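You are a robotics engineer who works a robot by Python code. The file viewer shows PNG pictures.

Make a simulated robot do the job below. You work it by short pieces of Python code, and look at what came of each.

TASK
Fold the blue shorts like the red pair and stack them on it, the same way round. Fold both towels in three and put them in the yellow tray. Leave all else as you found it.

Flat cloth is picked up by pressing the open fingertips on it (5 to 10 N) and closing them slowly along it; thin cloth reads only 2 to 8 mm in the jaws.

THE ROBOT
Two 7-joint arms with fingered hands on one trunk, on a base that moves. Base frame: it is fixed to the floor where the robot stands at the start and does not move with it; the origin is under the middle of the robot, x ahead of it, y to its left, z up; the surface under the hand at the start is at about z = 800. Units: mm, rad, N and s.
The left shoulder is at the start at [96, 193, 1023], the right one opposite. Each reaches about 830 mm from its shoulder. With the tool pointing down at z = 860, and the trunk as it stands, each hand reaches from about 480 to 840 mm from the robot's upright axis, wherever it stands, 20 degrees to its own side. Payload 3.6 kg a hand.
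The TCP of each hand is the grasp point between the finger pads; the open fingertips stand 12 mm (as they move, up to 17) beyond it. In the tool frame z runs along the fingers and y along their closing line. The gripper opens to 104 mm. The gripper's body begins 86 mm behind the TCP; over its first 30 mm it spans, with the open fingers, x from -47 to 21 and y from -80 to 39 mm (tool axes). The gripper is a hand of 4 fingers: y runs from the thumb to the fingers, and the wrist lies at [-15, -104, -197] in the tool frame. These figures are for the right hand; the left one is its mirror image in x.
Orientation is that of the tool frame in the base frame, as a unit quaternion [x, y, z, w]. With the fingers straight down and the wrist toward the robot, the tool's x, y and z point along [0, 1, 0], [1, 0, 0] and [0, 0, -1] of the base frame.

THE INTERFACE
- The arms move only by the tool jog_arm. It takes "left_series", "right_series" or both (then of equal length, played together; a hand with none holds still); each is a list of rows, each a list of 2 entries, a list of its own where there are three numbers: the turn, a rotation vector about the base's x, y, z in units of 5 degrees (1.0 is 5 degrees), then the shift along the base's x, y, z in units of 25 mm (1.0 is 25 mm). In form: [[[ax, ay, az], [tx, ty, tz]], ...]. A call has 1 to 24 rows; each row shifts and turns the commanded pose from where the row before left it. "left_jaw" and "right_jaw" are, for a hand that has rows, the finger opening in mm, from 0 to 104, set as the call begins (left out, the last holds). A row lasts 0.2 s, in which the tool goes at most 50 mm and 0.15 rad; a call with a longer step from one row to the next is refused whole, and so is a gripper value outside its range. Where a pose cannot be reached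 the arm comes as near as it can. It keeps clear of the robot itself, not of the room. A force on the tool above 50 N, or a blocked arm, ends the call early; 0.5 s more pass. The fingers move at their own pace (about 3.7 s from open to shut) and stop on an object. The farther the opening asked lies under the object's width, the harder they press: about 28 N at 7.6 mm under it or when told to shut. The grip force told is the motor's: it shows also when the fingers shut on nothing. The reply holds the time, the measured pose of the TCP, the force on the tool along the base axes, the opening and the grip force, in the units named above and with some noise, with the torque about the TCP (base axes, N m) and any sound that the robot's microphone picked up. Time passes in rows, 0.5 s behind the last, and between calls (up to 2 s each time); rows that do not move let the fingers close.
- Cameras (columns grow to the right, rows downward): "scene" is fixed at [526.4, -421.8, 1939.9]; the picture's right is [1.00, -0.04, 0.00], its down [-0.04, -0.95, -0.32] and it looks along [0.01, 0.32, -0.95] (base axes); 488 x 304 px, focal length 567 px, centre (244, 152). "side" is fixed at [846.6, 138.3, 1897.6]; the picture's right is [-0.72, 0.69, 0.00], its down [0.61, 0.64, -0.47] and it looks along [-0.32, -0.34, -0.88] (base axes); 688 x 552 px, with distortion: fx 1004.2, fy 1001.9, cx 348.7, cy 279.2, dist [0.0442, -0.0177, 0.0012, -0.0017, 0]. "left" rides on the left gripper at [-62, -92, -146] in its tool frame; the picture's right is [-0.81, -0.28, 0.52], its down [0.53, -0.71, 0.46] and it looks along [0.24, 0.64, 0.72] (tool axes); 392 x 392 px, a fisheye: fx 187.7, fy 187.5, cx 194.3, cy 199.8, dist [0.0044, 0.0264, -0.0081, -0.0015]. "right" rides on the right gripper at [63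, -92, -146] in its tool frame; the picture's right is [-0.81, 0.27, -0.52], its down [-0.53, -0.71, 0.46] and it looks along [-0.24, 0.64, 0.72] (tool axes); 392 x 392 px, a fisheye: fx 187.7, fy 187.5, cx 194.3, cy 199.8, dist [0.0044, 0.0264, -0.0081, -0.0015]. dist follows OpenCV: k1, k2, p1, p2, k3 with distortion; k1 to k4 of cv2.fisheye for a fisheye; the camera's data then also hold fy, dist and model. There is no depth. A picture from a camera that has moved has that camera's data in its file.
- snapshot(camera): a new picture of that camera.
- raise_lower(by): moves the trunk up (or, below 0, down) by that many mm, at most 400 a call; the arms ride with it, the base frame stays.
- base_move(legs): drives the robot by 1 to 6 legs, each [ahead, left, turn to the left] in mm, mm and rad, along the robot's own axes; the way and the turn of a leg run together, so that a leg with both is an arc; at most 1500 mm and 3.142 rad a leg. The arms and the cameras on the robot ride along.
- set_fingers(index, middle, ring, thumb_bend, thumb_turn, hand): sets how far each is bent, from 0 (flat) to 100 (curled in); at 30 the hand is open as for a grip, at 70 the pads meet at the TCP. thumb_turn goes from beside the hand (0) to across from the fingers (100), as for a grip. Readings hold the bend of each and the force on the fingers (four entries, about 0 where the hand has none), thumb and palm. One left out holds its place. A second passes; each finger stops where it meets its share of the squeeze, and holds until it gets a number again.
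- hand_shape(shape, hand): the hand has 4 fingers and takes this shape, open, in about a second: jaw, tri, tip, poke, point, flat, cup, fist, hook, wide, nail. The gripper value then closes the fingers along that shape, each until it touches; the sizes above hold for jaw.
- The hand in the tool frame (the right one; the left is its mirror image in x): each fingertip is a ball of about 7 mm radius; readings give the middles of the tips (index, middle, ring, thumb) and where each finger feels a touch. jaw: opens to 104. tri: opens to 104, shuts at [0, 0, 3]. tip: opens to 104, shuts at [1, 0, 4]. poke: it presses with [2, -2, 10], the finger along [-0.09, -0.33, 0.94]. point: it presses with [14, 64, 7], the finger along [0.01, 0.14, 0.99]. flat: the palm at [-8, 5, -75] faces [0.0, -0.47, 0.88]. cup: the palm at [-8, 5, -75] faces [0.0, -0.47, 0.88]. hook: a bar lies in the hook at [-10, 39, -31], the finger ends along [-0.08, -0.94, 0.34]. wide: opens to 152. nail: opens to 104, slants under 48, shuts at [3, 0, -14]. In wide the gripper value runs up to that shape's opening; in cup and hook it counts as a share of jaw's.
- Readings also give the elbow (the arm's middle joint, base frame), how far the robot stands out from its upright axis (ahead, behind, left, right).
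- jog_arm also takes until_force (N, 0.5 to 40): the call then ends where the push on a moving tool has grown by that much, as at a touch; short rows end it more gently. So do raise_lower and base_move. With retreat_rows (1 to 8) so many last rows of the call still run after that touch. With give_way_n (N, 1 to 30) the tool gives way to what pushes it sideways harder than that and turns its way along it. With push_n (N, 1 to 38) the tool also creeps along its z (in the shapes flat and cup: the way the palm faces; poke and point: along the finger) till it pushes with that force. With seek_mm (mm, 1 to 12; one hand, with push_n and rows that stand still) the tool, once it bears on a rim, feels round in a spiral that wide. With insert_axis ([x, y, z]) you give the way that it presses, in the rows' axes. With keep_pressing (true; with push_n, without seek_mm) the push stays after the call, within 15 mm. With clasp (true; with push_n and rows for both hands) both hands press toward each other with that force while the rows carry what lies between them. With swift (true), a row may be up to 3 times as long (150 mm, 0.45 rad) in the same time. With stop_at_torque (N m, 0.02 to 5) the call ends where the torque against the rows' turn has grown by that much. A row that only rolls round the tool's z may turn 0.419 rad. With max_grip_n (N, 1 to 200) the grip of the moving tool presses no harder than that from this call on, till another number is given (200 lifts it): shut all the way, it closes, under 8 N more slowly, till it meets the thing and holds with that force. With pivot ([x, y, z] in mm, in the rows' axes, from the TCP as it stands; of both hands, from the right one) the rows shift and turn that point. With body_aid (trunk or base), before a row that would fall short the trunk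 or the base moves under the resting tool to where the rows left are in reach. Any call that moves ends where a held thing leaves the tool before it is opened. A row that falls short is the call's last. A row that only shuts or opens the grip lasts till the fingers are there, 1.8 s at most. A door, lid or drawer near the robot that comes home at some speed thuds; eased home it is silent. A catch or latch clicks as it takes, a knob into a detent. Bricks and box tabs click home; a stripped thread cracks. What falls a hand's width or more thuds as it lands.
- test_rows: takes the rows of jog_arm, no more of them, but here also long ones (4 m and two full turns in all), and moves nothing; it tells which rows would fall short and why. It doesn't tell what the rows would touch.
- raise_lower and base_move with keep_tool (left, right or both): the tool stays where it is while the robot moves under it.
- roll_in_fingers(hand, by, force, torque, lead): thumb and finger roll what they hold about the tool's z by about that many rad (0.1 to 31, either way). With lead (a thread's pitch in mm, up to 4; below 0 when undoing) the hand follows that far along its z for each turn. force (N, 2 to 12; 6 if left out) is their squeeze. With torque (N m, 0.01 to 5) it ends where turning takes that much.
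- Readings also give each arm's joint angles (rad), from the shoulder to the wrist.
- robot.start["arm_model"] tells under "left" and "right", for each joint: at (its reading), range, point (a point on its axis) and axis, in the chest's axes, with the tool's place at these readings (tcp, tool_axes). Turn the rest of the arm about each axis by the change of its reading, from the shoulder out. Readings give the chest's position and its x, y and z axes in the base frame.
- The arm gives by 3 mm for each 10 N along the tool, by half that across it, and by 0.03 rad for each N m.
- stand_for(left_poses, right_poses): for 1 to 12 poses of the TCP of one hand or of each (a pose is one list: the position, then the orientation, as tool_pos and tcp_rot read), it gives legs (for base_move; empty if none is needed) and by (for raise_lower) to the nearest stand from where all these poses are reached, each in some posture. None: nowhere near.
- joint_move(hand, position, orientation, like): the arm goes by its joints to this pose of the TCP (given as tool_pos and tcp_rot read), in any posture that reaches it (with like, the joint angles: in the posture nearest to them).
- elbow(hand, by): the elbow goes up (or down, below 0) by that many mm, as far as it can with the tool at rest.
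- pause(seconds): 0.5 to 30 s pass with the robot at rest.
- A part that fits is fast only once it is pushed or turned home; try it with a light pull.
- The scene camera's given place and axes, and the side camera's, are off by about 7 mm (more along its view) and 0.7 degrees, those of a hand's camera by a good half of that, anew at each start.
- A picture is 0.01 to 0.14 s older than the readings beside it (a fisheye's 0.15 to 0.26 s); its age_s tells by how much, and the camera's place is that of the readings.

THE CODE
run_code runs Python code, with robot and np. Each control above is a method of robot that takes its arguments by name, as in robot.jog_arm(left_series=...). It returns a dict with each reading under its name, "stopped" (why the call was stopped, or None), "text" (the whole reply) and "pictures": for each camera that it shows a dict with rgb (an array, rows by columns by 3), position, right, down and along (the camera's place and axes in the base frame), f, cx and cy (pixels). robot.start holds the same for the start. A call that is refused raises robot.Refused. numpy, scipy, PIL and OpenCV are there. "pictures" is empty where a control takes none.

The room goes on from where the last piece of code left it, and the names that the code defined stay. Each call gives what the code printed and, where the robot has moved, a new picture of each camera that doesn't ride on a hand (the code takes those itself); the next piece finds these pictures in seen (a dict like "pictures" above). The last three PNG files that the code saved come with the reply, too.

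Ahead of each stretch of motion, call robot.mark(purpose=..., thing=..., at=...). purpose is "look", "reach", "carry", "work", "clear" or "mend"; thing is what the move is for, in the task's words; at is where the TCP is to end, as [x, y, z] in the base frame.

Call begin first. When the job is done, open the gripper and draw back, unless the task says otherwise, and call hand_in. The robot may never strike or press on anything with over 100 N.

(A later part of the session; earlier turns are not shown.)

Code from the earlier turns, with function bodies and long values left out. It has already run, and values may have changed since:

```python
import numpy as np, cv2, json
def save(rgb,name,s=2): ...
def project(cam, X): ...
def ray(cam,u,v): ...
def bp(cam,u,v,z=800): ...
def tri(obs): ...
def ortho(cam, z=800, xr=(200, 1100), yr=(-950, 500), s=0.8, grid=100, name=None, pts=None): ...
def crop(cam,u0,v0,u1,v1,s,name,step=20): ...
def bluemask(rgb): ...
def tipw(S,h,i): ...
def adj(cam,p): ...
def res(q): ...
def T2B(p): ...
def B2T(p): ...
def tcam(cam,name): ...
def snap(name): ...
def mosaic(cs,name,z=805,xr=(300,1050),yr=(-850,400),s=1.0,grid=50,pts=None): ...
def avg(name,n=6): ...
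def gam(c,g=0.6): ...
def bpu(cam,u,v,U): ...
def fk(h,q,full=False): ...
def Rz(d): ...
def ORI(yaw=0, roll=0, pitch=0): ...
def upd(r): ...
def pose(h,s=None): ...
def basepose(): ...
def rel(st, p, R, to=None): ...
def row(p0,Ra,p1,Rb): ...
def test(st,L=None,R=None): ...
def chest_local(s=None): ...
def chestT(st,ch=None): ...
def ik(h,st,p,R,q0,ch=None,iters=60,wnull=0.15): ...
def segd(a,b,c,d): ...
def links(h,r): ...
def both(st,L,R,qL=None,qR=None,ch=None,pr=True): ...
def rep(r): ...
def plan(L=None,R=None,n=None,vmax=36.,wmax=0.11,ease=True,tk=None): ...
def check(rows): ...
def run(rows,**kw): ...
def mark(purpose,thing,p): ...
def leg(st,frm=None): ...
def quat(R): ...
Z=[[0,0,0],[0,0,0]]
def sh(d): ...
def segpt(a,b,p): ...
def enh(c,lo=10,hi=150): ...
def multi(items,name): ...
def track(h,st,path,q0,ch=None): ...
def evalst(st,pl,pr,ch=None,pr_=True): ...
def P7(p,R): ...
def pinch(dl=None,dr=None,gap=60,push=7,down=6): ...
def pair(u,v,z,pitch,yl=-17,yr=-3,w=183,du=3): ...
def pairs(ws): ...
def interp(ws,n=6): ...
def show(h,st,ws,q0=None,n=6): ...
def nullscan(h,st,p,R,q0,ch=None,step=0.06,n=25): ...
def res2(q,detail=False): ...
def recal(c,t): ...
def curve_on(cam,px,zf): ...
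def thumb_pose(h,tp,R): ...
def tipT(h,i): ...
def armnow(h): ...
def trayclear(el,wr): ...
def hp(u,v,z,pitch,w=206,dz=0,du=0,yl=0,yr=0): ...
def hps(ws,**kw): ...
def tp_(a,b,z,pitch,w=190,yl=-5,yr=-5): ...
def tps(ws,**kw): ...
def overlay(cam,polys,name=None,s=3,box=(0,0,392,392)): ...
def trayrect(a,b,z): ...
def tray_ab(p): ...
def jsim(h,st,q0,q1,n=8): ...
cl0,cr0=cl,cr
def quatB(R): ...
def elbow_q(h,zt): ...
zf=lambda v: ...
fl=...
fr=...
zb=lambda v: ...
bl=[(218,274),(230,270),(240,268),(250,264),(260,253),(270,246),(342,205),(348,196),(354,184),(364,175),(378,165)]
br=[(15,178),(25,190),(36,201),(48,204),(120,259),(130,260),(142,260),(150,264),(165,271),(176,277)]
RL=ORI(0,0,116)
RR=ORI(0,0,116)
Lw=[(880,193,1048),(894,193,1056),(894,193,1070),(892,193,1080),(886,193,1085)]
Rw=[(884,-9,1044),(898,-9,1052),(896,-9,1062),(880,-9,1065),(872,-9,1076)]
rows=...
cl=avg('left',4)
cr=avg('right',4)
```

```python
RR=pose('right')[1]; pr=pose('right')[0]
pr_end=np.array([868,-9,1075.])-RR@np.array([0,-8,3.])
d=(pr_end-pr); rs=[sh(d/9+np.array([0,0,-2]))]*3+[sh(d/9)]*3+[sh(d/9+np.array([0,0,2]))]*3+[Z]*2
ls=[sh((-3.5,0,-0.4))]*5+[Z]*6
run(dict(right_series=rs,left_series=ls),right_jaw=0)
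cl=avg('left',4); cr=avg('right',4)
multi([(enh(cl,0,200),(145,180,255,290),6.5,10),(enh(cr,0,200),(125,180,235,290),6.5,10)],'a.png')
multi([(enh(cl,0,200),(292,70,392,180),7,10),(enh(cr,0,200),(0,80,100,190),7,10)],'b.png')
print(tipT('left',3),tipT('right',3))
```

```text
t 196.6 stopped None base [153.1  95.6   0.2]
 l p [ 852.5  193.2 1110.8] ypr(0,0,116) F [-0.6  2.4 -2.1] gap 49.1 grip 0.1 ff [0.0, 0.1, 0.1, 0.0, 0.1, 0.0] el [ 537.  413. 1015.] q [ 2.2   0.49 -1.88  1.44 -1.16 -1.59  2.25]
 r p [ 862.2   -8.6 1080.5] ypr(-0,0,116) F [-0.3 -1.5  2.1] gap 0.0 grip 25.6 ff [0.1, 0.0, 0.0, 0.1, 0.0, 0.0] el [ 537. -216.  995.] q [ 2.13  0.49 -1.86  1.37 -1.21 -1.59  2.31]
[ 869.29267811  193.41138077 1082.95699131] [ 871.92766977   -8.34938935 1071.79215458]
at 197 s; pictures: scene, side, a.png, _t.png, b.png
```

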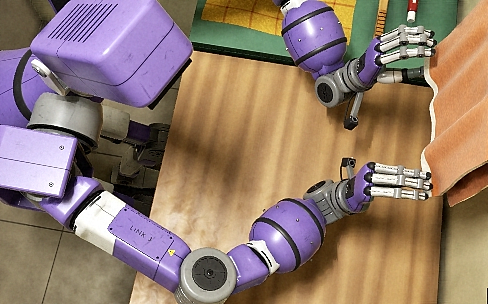

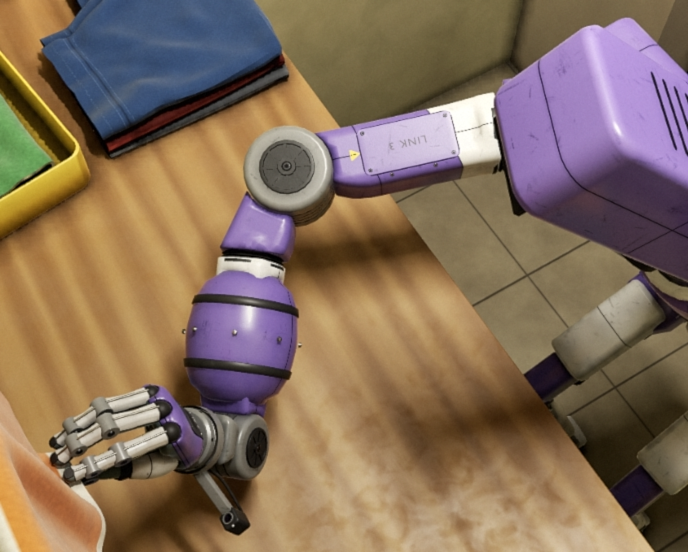

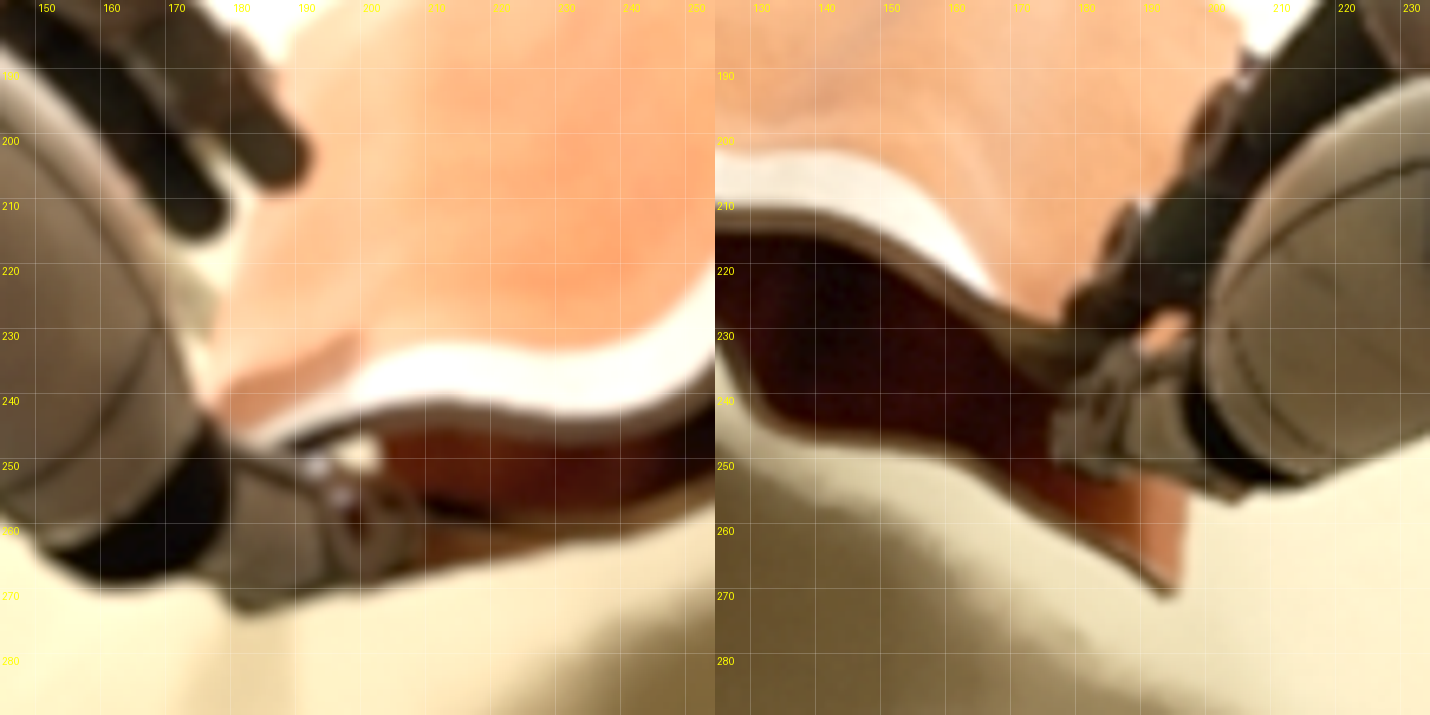

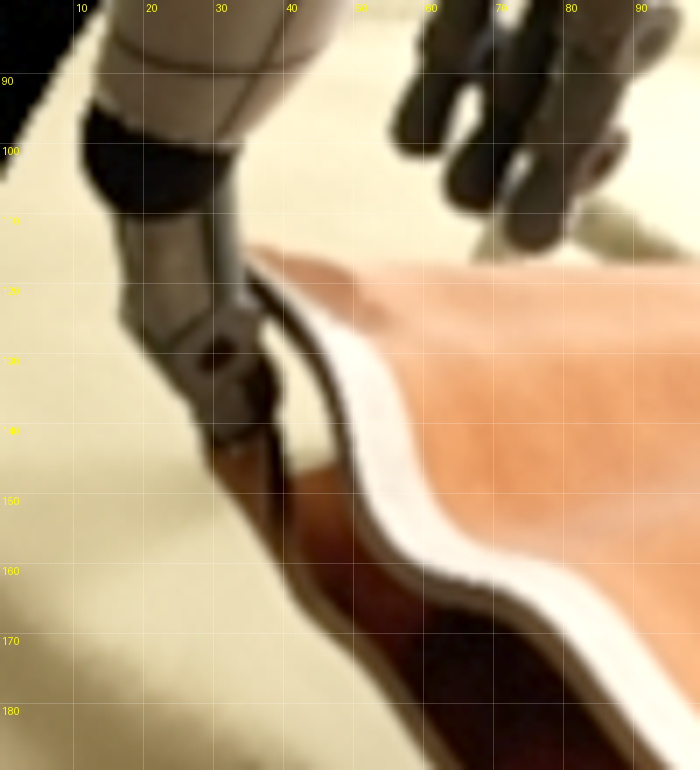

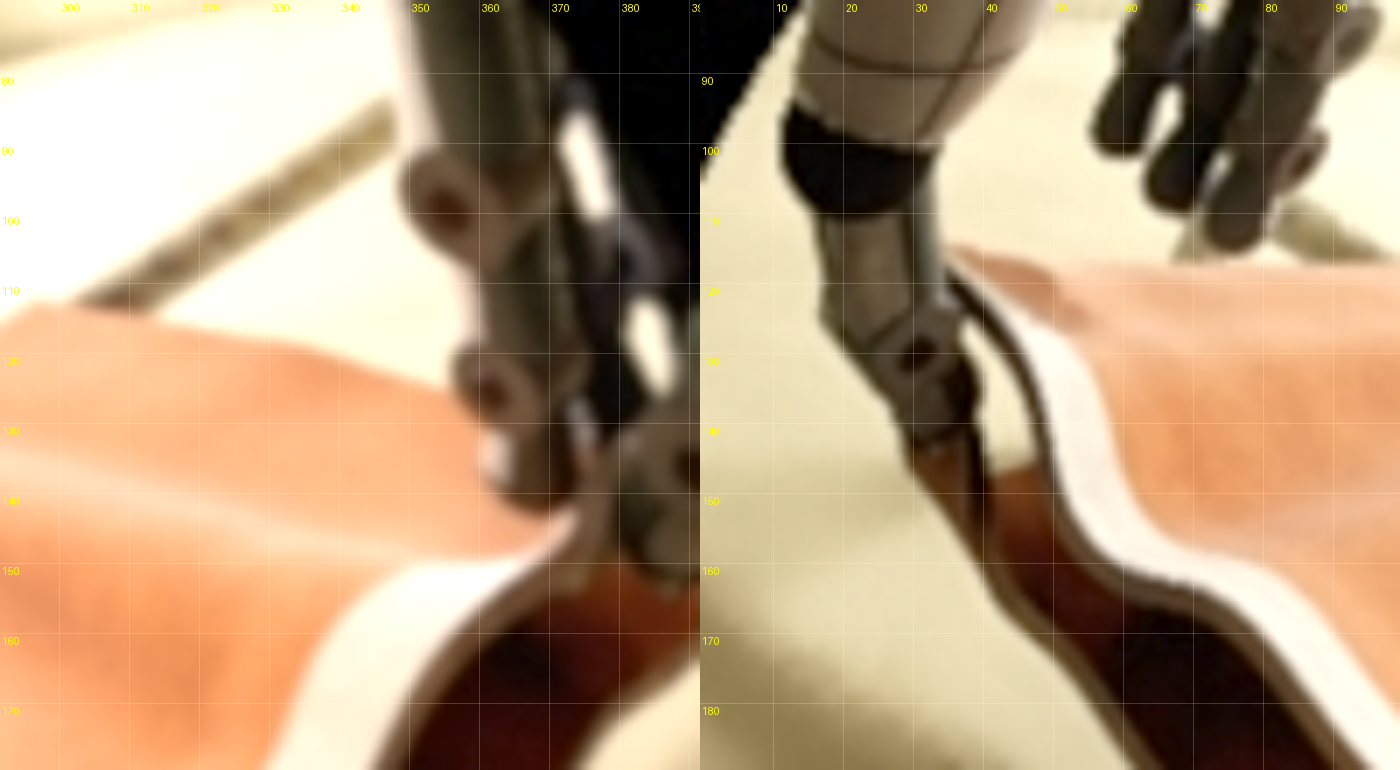

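```python
RL=pose('left')[1]; pl=pose('left')[0]
pl_end=np.array([864,195,1081.])-RL@np.array([0,-8,3.])
d=(pl_end-pl); ls=[sh(d/9+np.array([0,0,-2]))]*3+[sh(d/9)]*3+[sh(d/9+np.array([0,0,2]))]*3+[Z]*2
mark('reach','orange towel',pl_end)
run(dict(left_series=ls),left_jaw=0)
cl=avg('left',4); cr=avg('right',4)
multi([(enh(cl,0,200),(145,180,255,290),6.5,10),(enh(cr,0,200),(0,80,100,190),6.5,10)],'a.png')
multi([(cl,(0,0,392,392),2,50),(cr,(0,0,392,392),2,50)],'hands.png')
```

```text
t 199.4 stopped None base [153.1  95.6   0.2]
 l p [ 857.9  194.8 1086.5] ypr(0,0,116) F [-0.8  2.9 -1.4] gap 0.0 grip 28.4 ff [0.0, 0.0, 0.0, 0.0, 0.0, 0.0] el [ 539.  406. 1004.] q [ 2.18  0.46 -1.91  1.38 -1.17 -1.62  2.29]
 r p [ 862.2   -8.7 1080.6] ypr(-0,0,116) F [-0.5 -1.3  2.1] gap 0.0 grip 28.4 ff [0.1, 0.1, 0.0, 0.0, 0.1, 0.0] el [ 537. -217.  994.] q [ 2.14  0.5  -1.86  1.38 -1.21 -1.59  2.31]
at 199 s; pictures: scene, side, a.png, _t.png, hands.png
```

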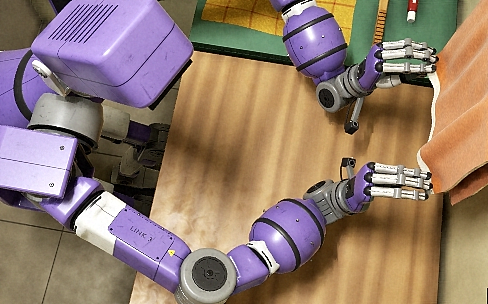

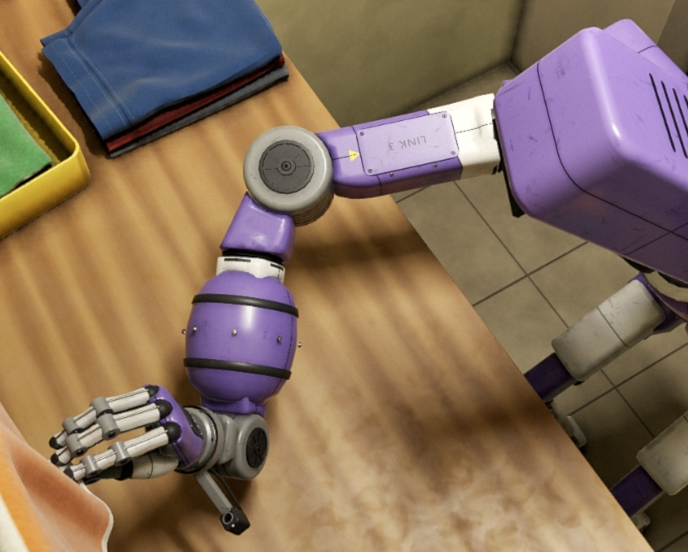

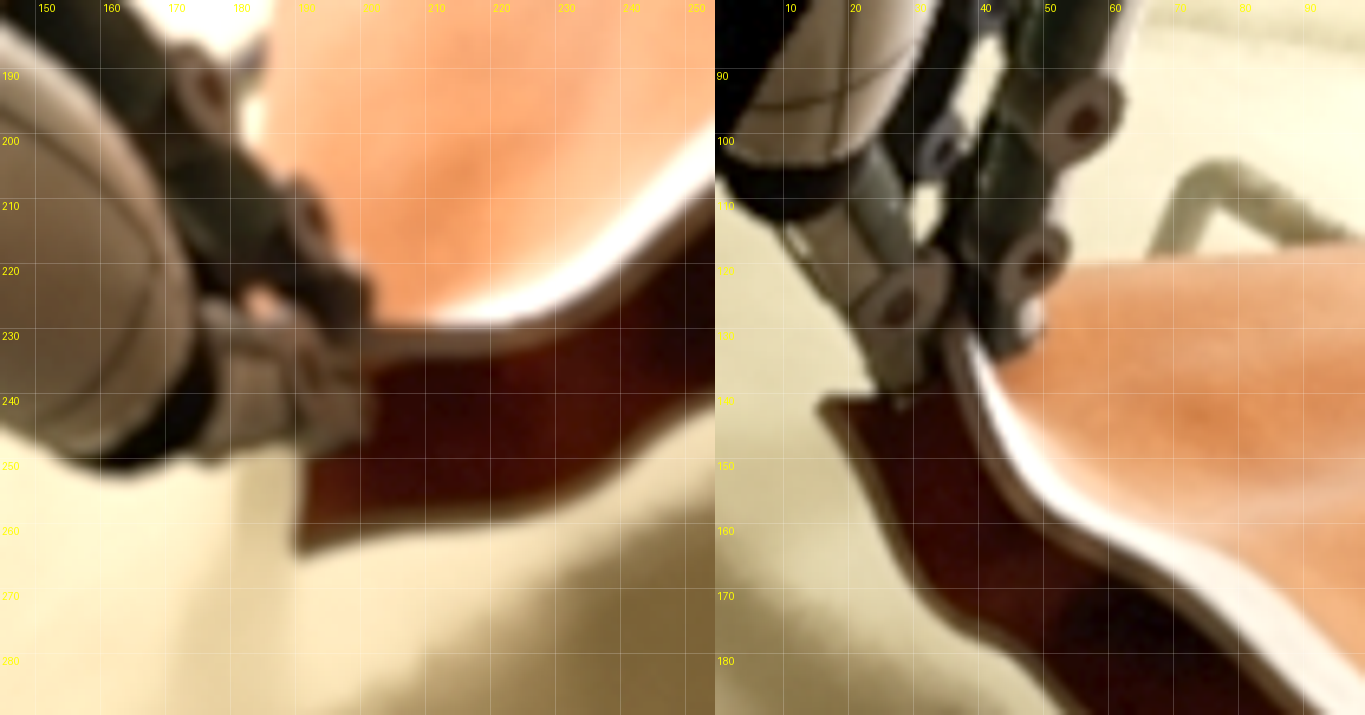

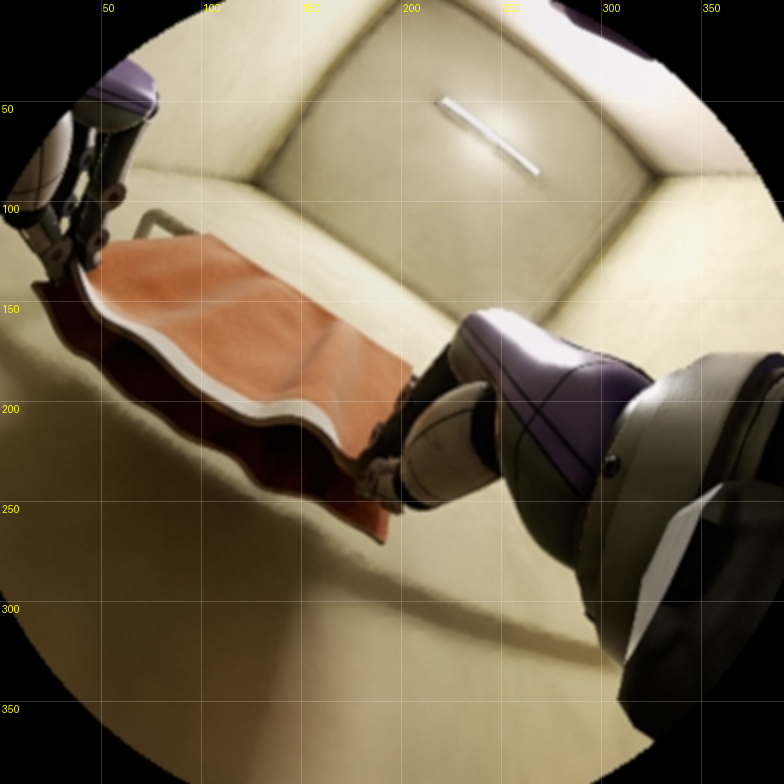

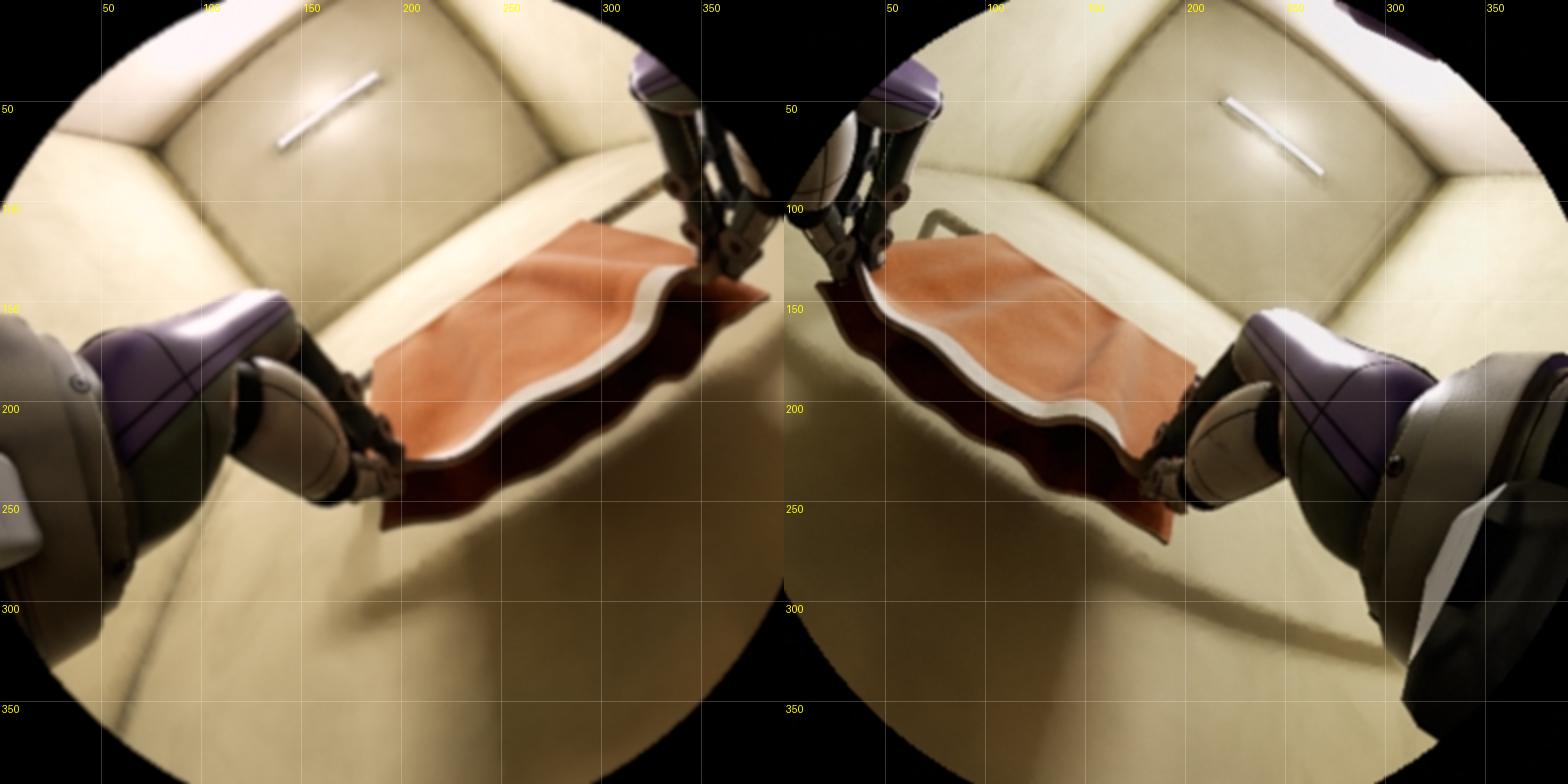

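```python
mark('carry','orange towel',(555,-13,1065))
rep(robot.base_move(legs=[[-168,0,0]]))
cl=snap('left'); cr=snap('right')
multi([(cl,(0,0,392,392),2,50),(cr,(0,0,392,392),2,50)],'hands.png')
```

```text
t 201.2 stopped None base [-15.4  97.    0.1]
 l p [ 691.3  192.5 1087. ] ypr(0,0,116) F [-0.5  2.4 -1.9] gap 0.0 grip 28.5 ff [0.1, 0.0, 0.0, 0.0, 0.0, 0.0] el [ 374.  405. 1004.] q [ 2.18  0.46 -1.91  1.39 -1.17 -1.62  2.29]
 r p [ 695.3  -11.5 1081. ] ypr(-0,0,116) F [-0.2 -1.4  1.9] gap 0.0 grip 27.8 ff [0.0, 0.1, 0.0, 0.0, 0.1, 0.1] el [ 370. -219.  994.] q [ 2.14  0.5  -1.86  1.38 -1.21 -1.59  2.31]
at 201 s; pictures: scene, side, _t.png, hands.png
```

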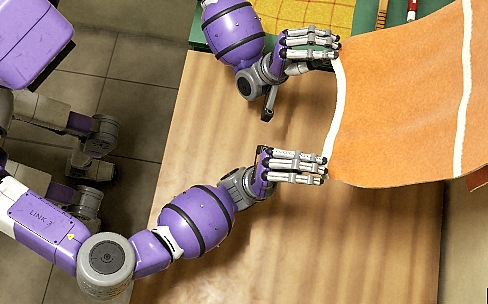

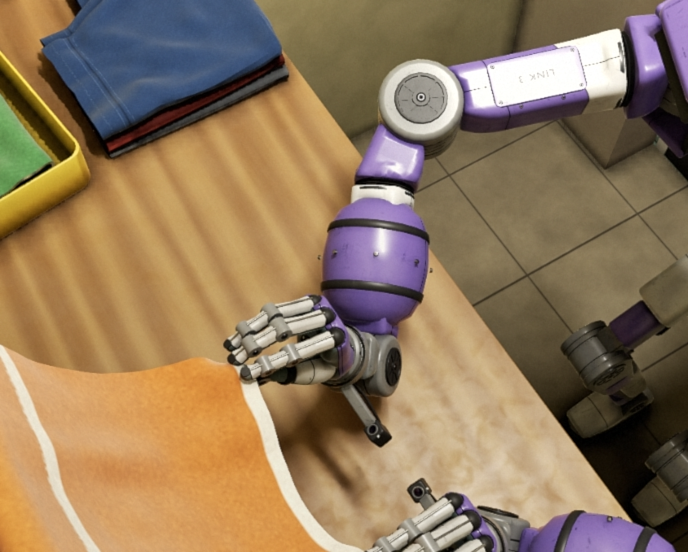

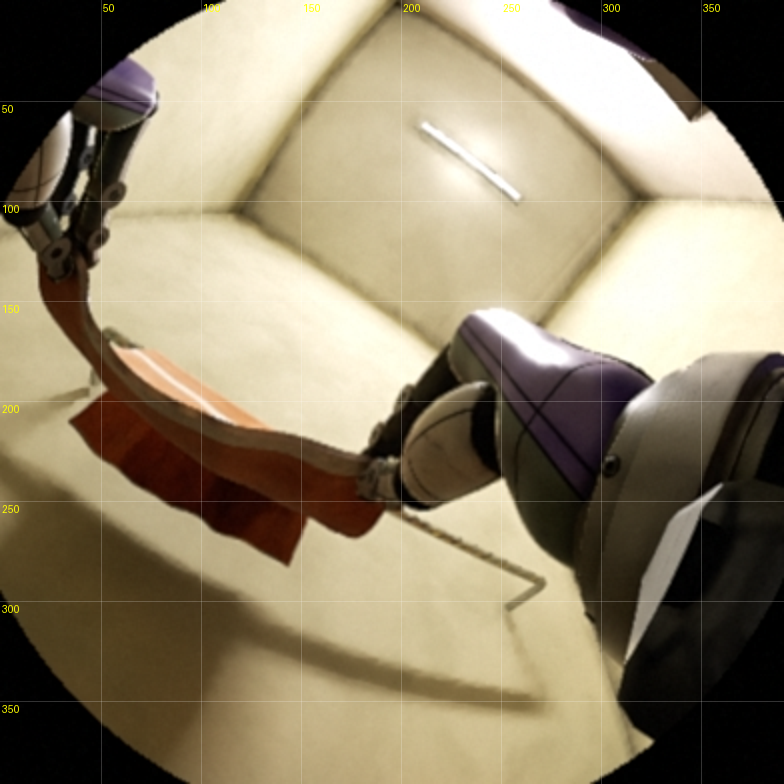

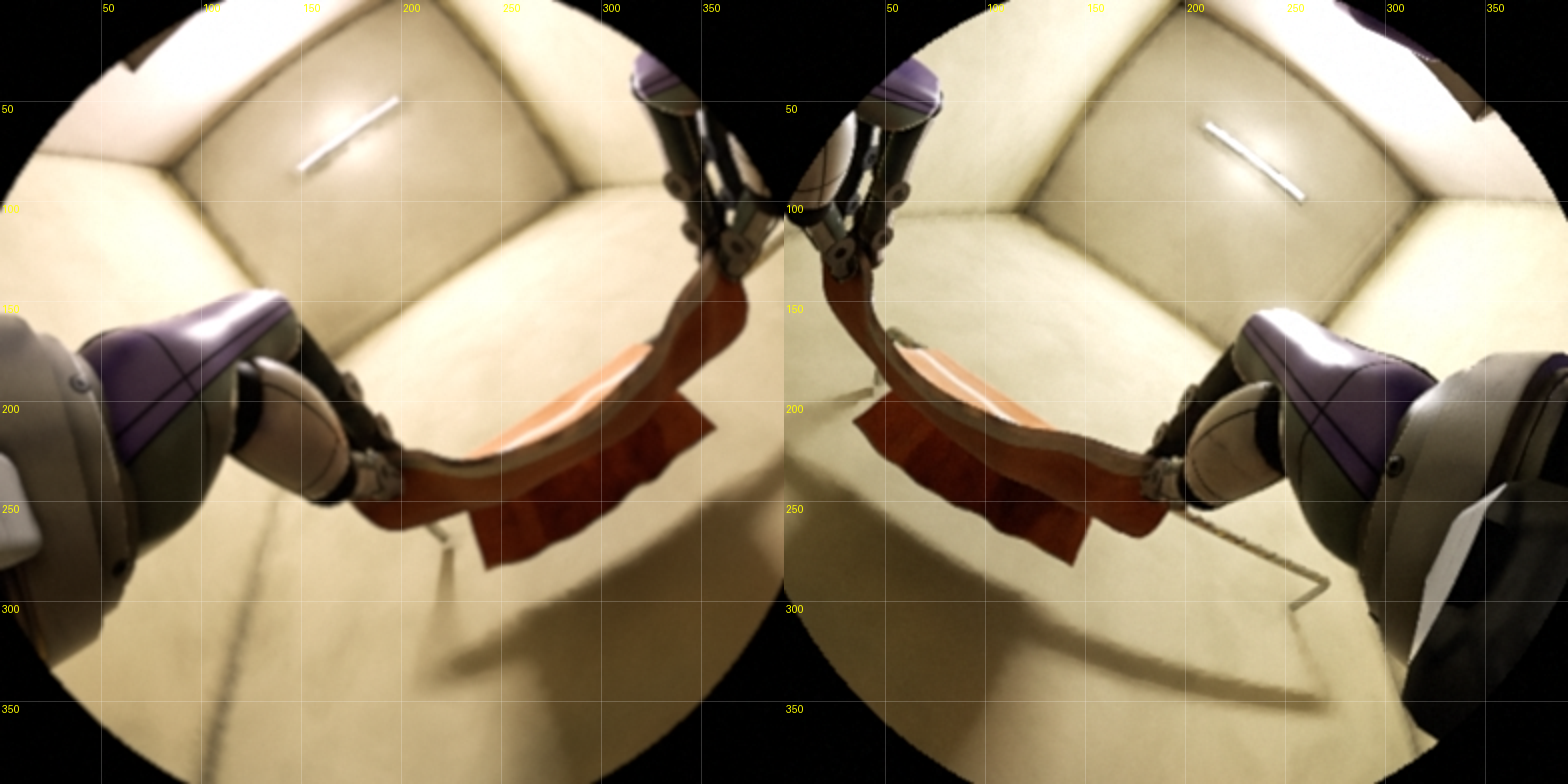

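```python
VC=88
W=hps([(630,VC+2,1075,95),(555,VC,1065,68)],w=215)
rows=plan(**W,vmax=22)
if check(rows): run(rows)
c1=snap('scene'); c2=snap('left')
multi([(c1,(200,0,488,304),2.5,50),(c2,(0,0,392,392),2,50)],'a.png')
```

```text
rows 10 ok
t 204.2 stopped None base [-14.5  99.5  -0. ]
 l p [ 554.8  195.8 1064.9] ypr(-0,0,68) F [-0.1  1.5 -1.7] gap 0.0 grip 27.8 ff [0.0, 0.0, 0.0, 0.2, 0.0, 0.1] el [ 313.  499. 1065.] q [ 2.4   0.82 -1.7   2.44 -0.17 -1.62  1.65]
 r p [ 554.9  -19.2 1064. ] ypr(0,0,68) F [ 1.4 -1.5  1.2] gap 0.0 grip 27.8 ff [0.0, 0.0, 0.0, 0.0, 0.0, 0.1] el [ 297. -321. 1057.] q [ 2.37  0.9  -1.68  2.45 -0.18 -1.56  1.64]
at 204 s; pictures: scene, side, _t.png, a.png
```

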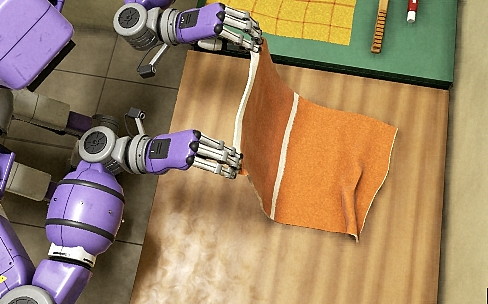

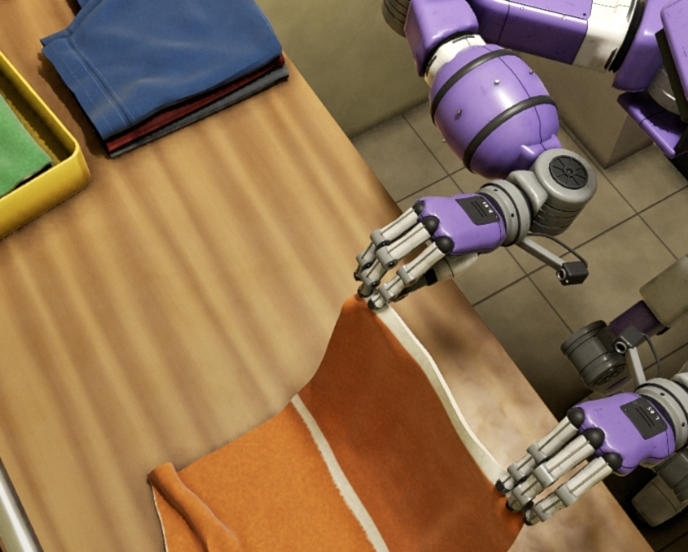

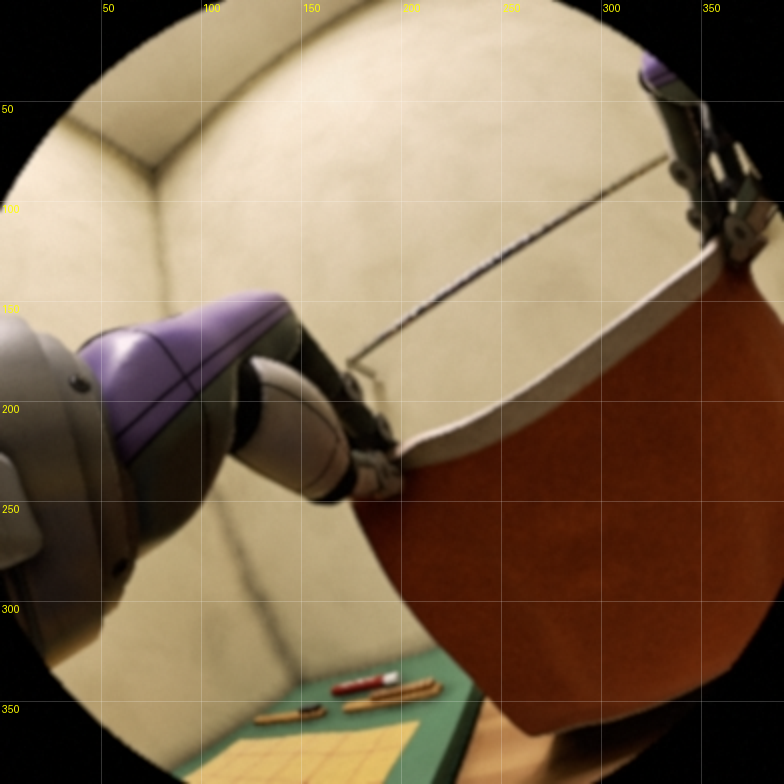

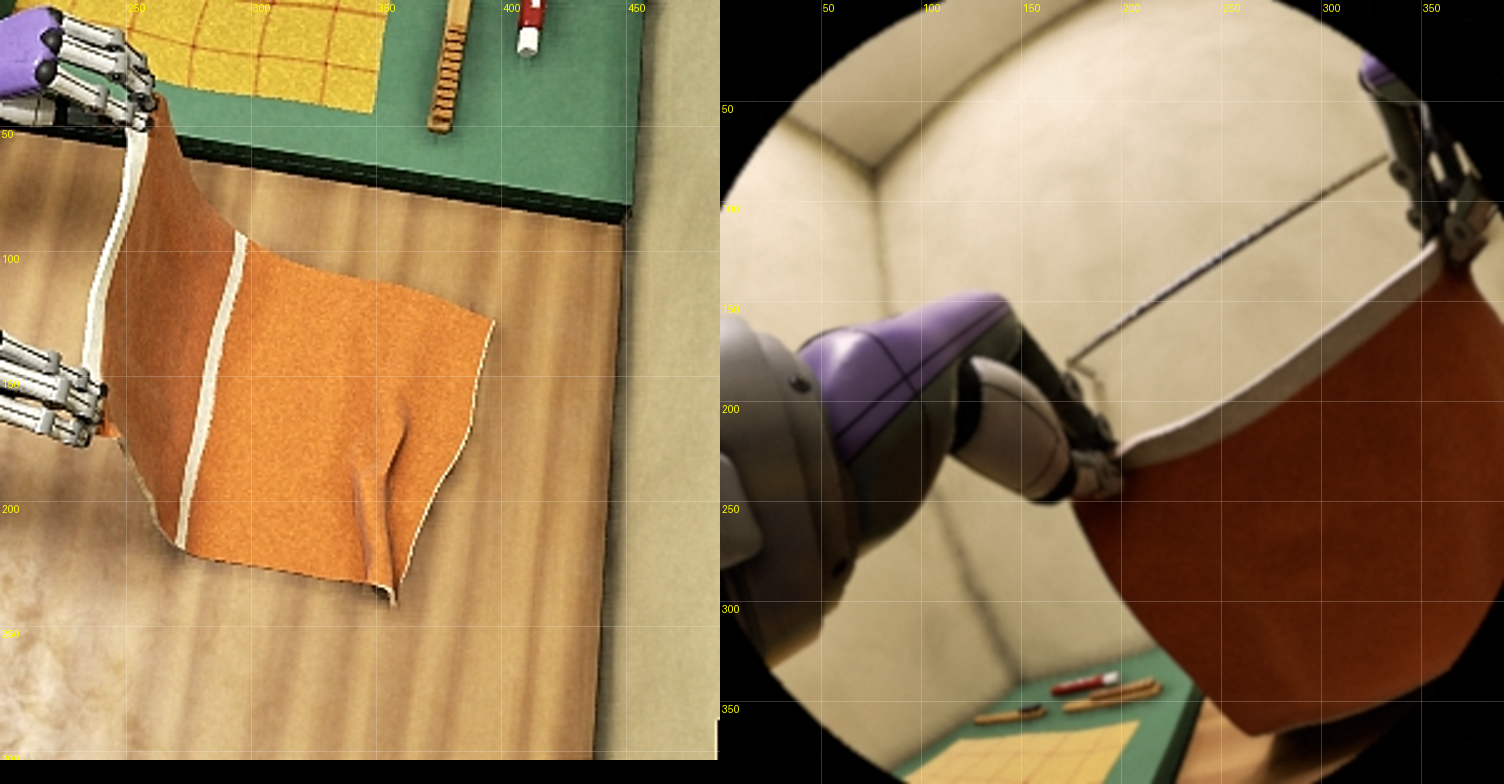

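```python
VC=62
mark('work','orange towel',(660,VC-108,1310))
W=hps([(610,VC+10,1190,58),(660,VC,1310,50)],w=217)
rows=plan(**W,vmax=26)
if check(rows): run(rows)
cs=avg('side',4); cc=avg('scene',4); cl=snap('left'); cr=snap('right')
multi([(cl,(0,0,392,392),2,50),(cr,(0,0,392,392),2,50)],'hands.png')
multi([(cc,(240,0,380,260),4,20),(cs,(180,200,480,552),3,20)],'a.png')
```

```text
rows 13 ok
t 207.2 stopped None base [-14.4  99.5  -0. ]
 l p [ 659.8  169.8 1309.9] ypr(-0,0,50) F [-0.7  1.3 -1.7] gap 0.0 grip 27.5 ff [0.1, 0.0, 0.0, 0.1, 0.0, 0.0] el [ 341.  385. 1174.] q [ 2.7   0.39 -1.14  1.37  0.68 -1.33  0.88]
 r p [ 659.9  -46.9 1310.7] ypr(0,0,50) F [ 1.3 -1.2  0.3] gap 0.0 grip 28.1 ff [0.0, 0.0, 0.1, 0.0, 0.0, 0.0] el [ 321. -241. 1165.] q [ 2.7   0.57 -1.15  1.43  0.77 -1.25  0.8 ]
at 207 s; pictures: scene, side, hands.png, _t.png, a.png
```

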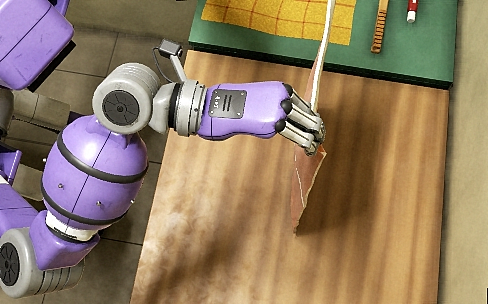

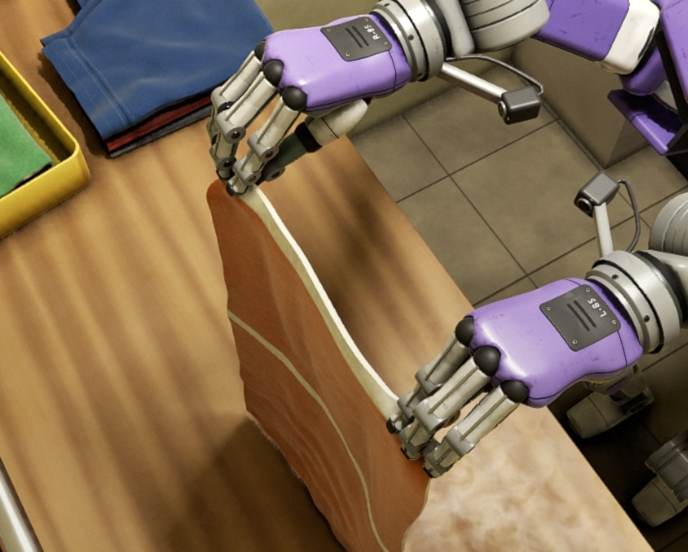

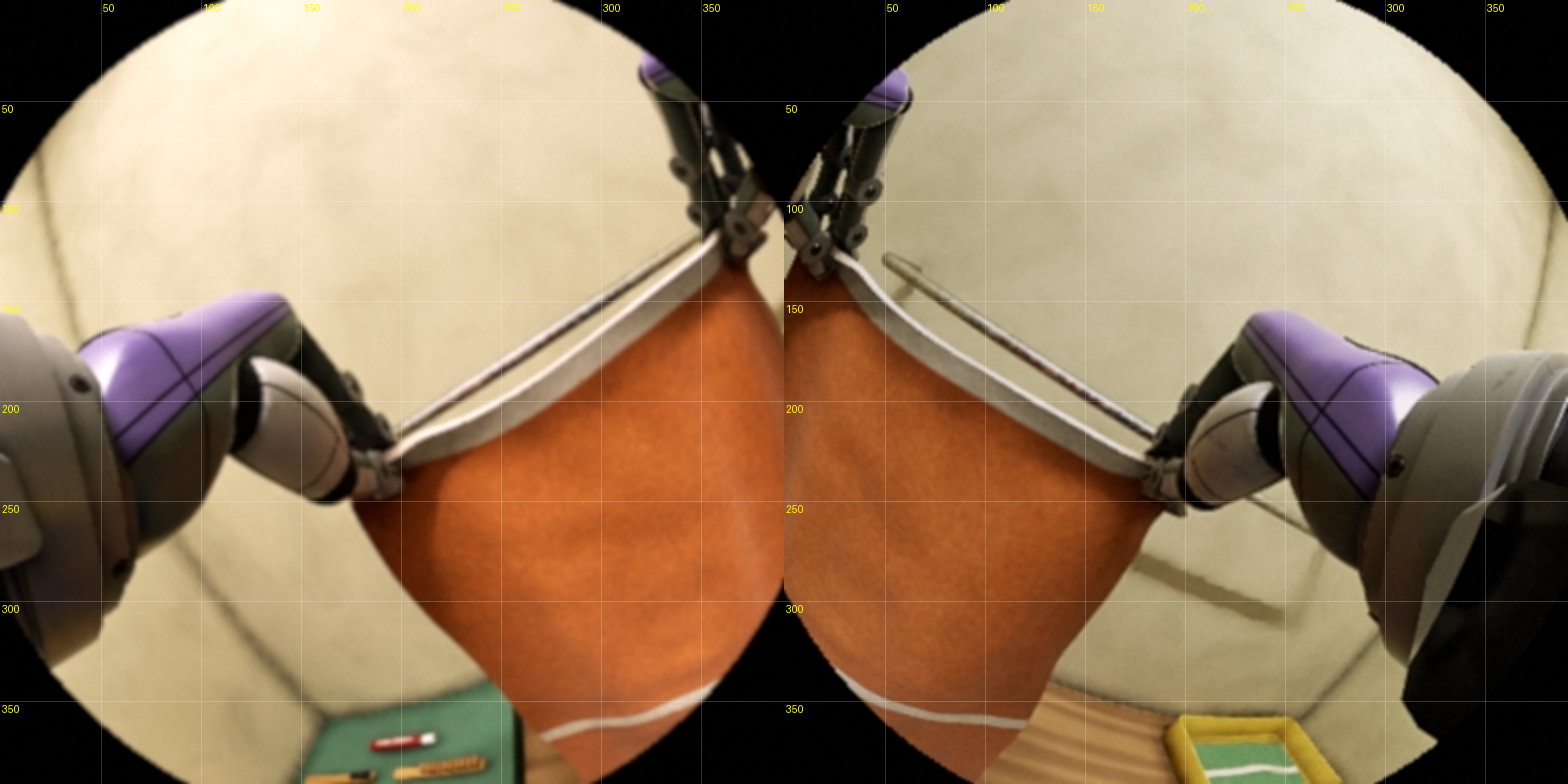

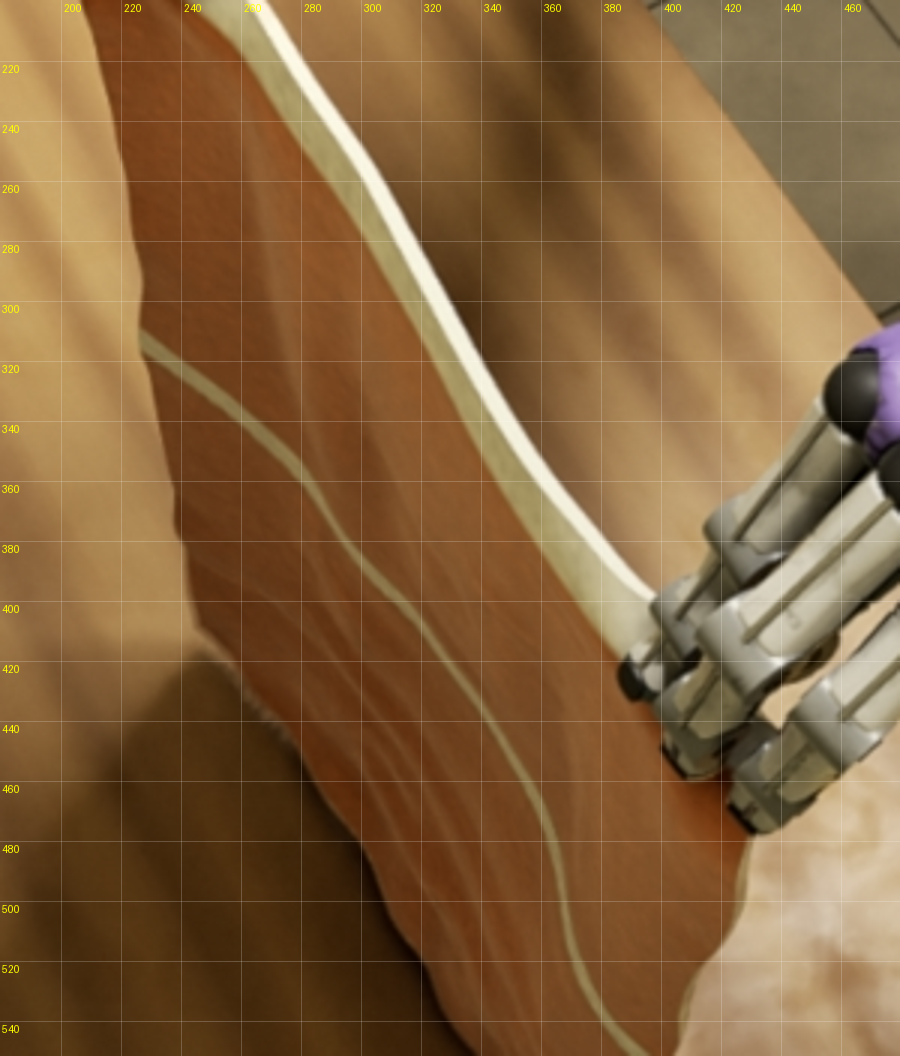

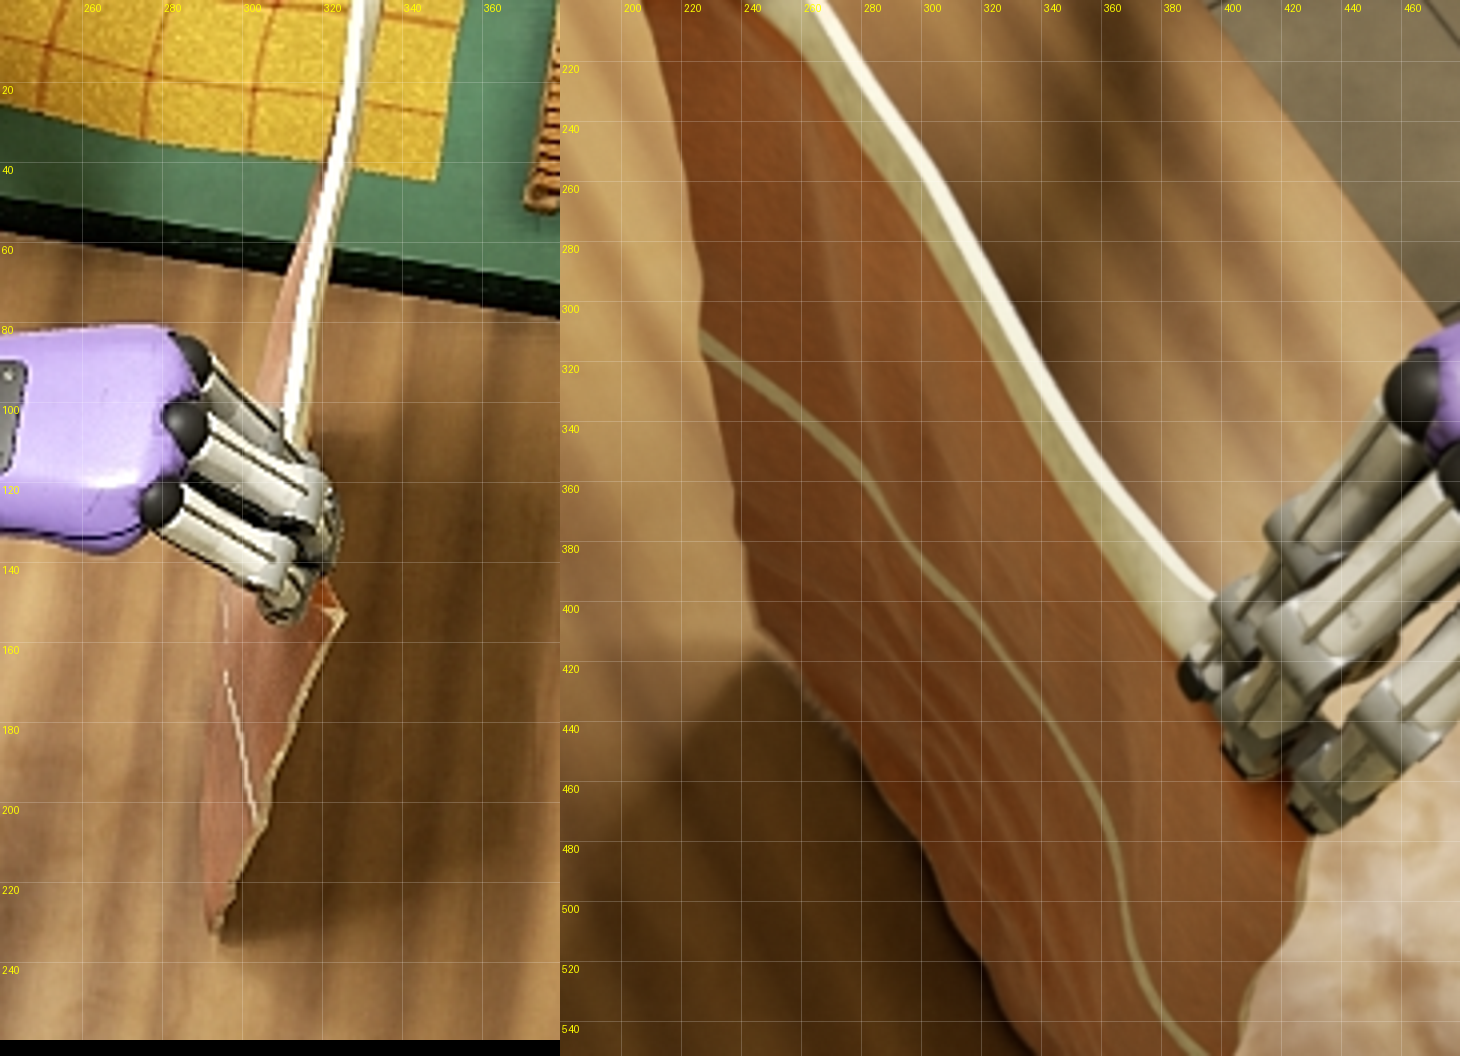

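```python
print('tail R',tri([(cc,293,233),(cs,246,410)]),'shadow',bp(cc,294,235,802).round(),bp(cs,248,416,802).round())
print('stripe R',tri([(cc,304,207),(cs,226,312),(cr,121,361)]))
# stripe along its length: left-camera points against side-camera curve
sc=[(226,312),(250,331),(270,349),(282,362),(296,383),(320,409),(343,440),(360,468),(367,497),(372,522),(382,540),(394,551)]
sc=np.array(sc,float); tt=np.linspace(0,len(sc)-1,200); SC=np.c_[np.interp(tt,range(len(sc)),sc[:,0]),np.interp(tt,range(len(sc)),sc[:,1])]
def onplane(cam,u,v,uu): d=ray(cam,u,v); return (cam['position']+d*(uu-cam['position'][0])/d[0]).round()
for cam,pts in ((cl,[(271,368),(295,361),(320,359),(340,351),(358,342)]),(cr,[(27,337),(50,351),(85,358),(121,361)])):
    for u,v in pts:
        d=ray(cam,u,v); T=np.linspace(150,450,600); P=cam['position']+T[:,None]*d; q=project(cs,P)
        D=np.linalg.norm(q[:,None]-SC[None],axis=2).min(1); i=D.argmin(); print((u,v),P[i].round(),D[i].round(1),onplane(cam,u,v,675))
```

```text
tail R (array([685.4, -73.4, 813. ]), array([1.8, 1.8])) shadow [687. -74. 802.] [687. -70. 802.]
stripe R (array([ 681.4,  -77.9, 1062.2]), array([2.5, 1.1, 1.6]))
(271, 368) [ 664.  193. 1068.] 7.8 [ 675.  198. 1052.]
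(295, 361) [ 669.  158. 1056.] 0.3 [ 675.  160. 1047.]
(320, 359) [ 656.  123. 1051.] 0.4 [ 675.  125. 1020.]
(340, 351) [ 652.   93. 1052.] 0.1 [ 675.   91. 1013.]
(358, 342) [ 653.   65. 1047.] 0.4 [ 675.   59. 1008.]
(27, 337) [ 652.   69. 1051.] 0.8 [ 675.   75. 1013.]
(50, 351) [ 656.   30. 1045.] 0.4 [ 675.   32. 1012.]
(85, 358) [ 664.  -21. 1059.] 0.1 [ 675.  -23. 1043.]
(121, 361) [ 683.  -77. 1063.] 0.2 [ 675.  -74. 1073.]
at 207 s; pictures: none, as the robot has not moved
```

```python
mark('work','orange towel',(830,VC-108,1146))
W=hps([(695,VC,1305,50),(762,VC,1220,50),(828,VC,1146,50)],w=217)
rows=plan(**W,vmax=20)
if check(rows): run(rows)
cs=avg('side',4); cc=avg('scene',4)
mosaic([cc],'m.png',z=805,xr=(450,950),yr=(-180,320),s=1.8)
mosaic([cs],'m2.png',z=805,xr=(450,950),yr=(-180,320),s=1.8)
```

```text
rows 16 ok
t 210.9 stopped None base [-14.4  99.5  -0. ]
 l p [ 828.6  171.  1145.1] ypr(0,-0,50) F [-0.4  1.2 -1.7] gap 0.0 grip 28.1 ff [0.1, 0.1, 0.1, 0.1, 0.1, 0.0] el [ 387.  335. 1084.] q [ 2.37  0.23 -1.23  0.92  0.39 -0.82  0.95]
 r p [ 828.7  -45.8 1145.8] ypr(0,-0,50) F [ 1.5 -1.1  0.5] gap 0.0 grip 27.7 ff [0.1, 0.0, 0.0, 0.1, 0.0, 0.0] el [ 376. -190. 1079.] q [ 2.36  0.39 -1.23  1.    0.47 -0.75  0.88]
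at 211 s; pictures: scene, side, m.png, m2.png
```

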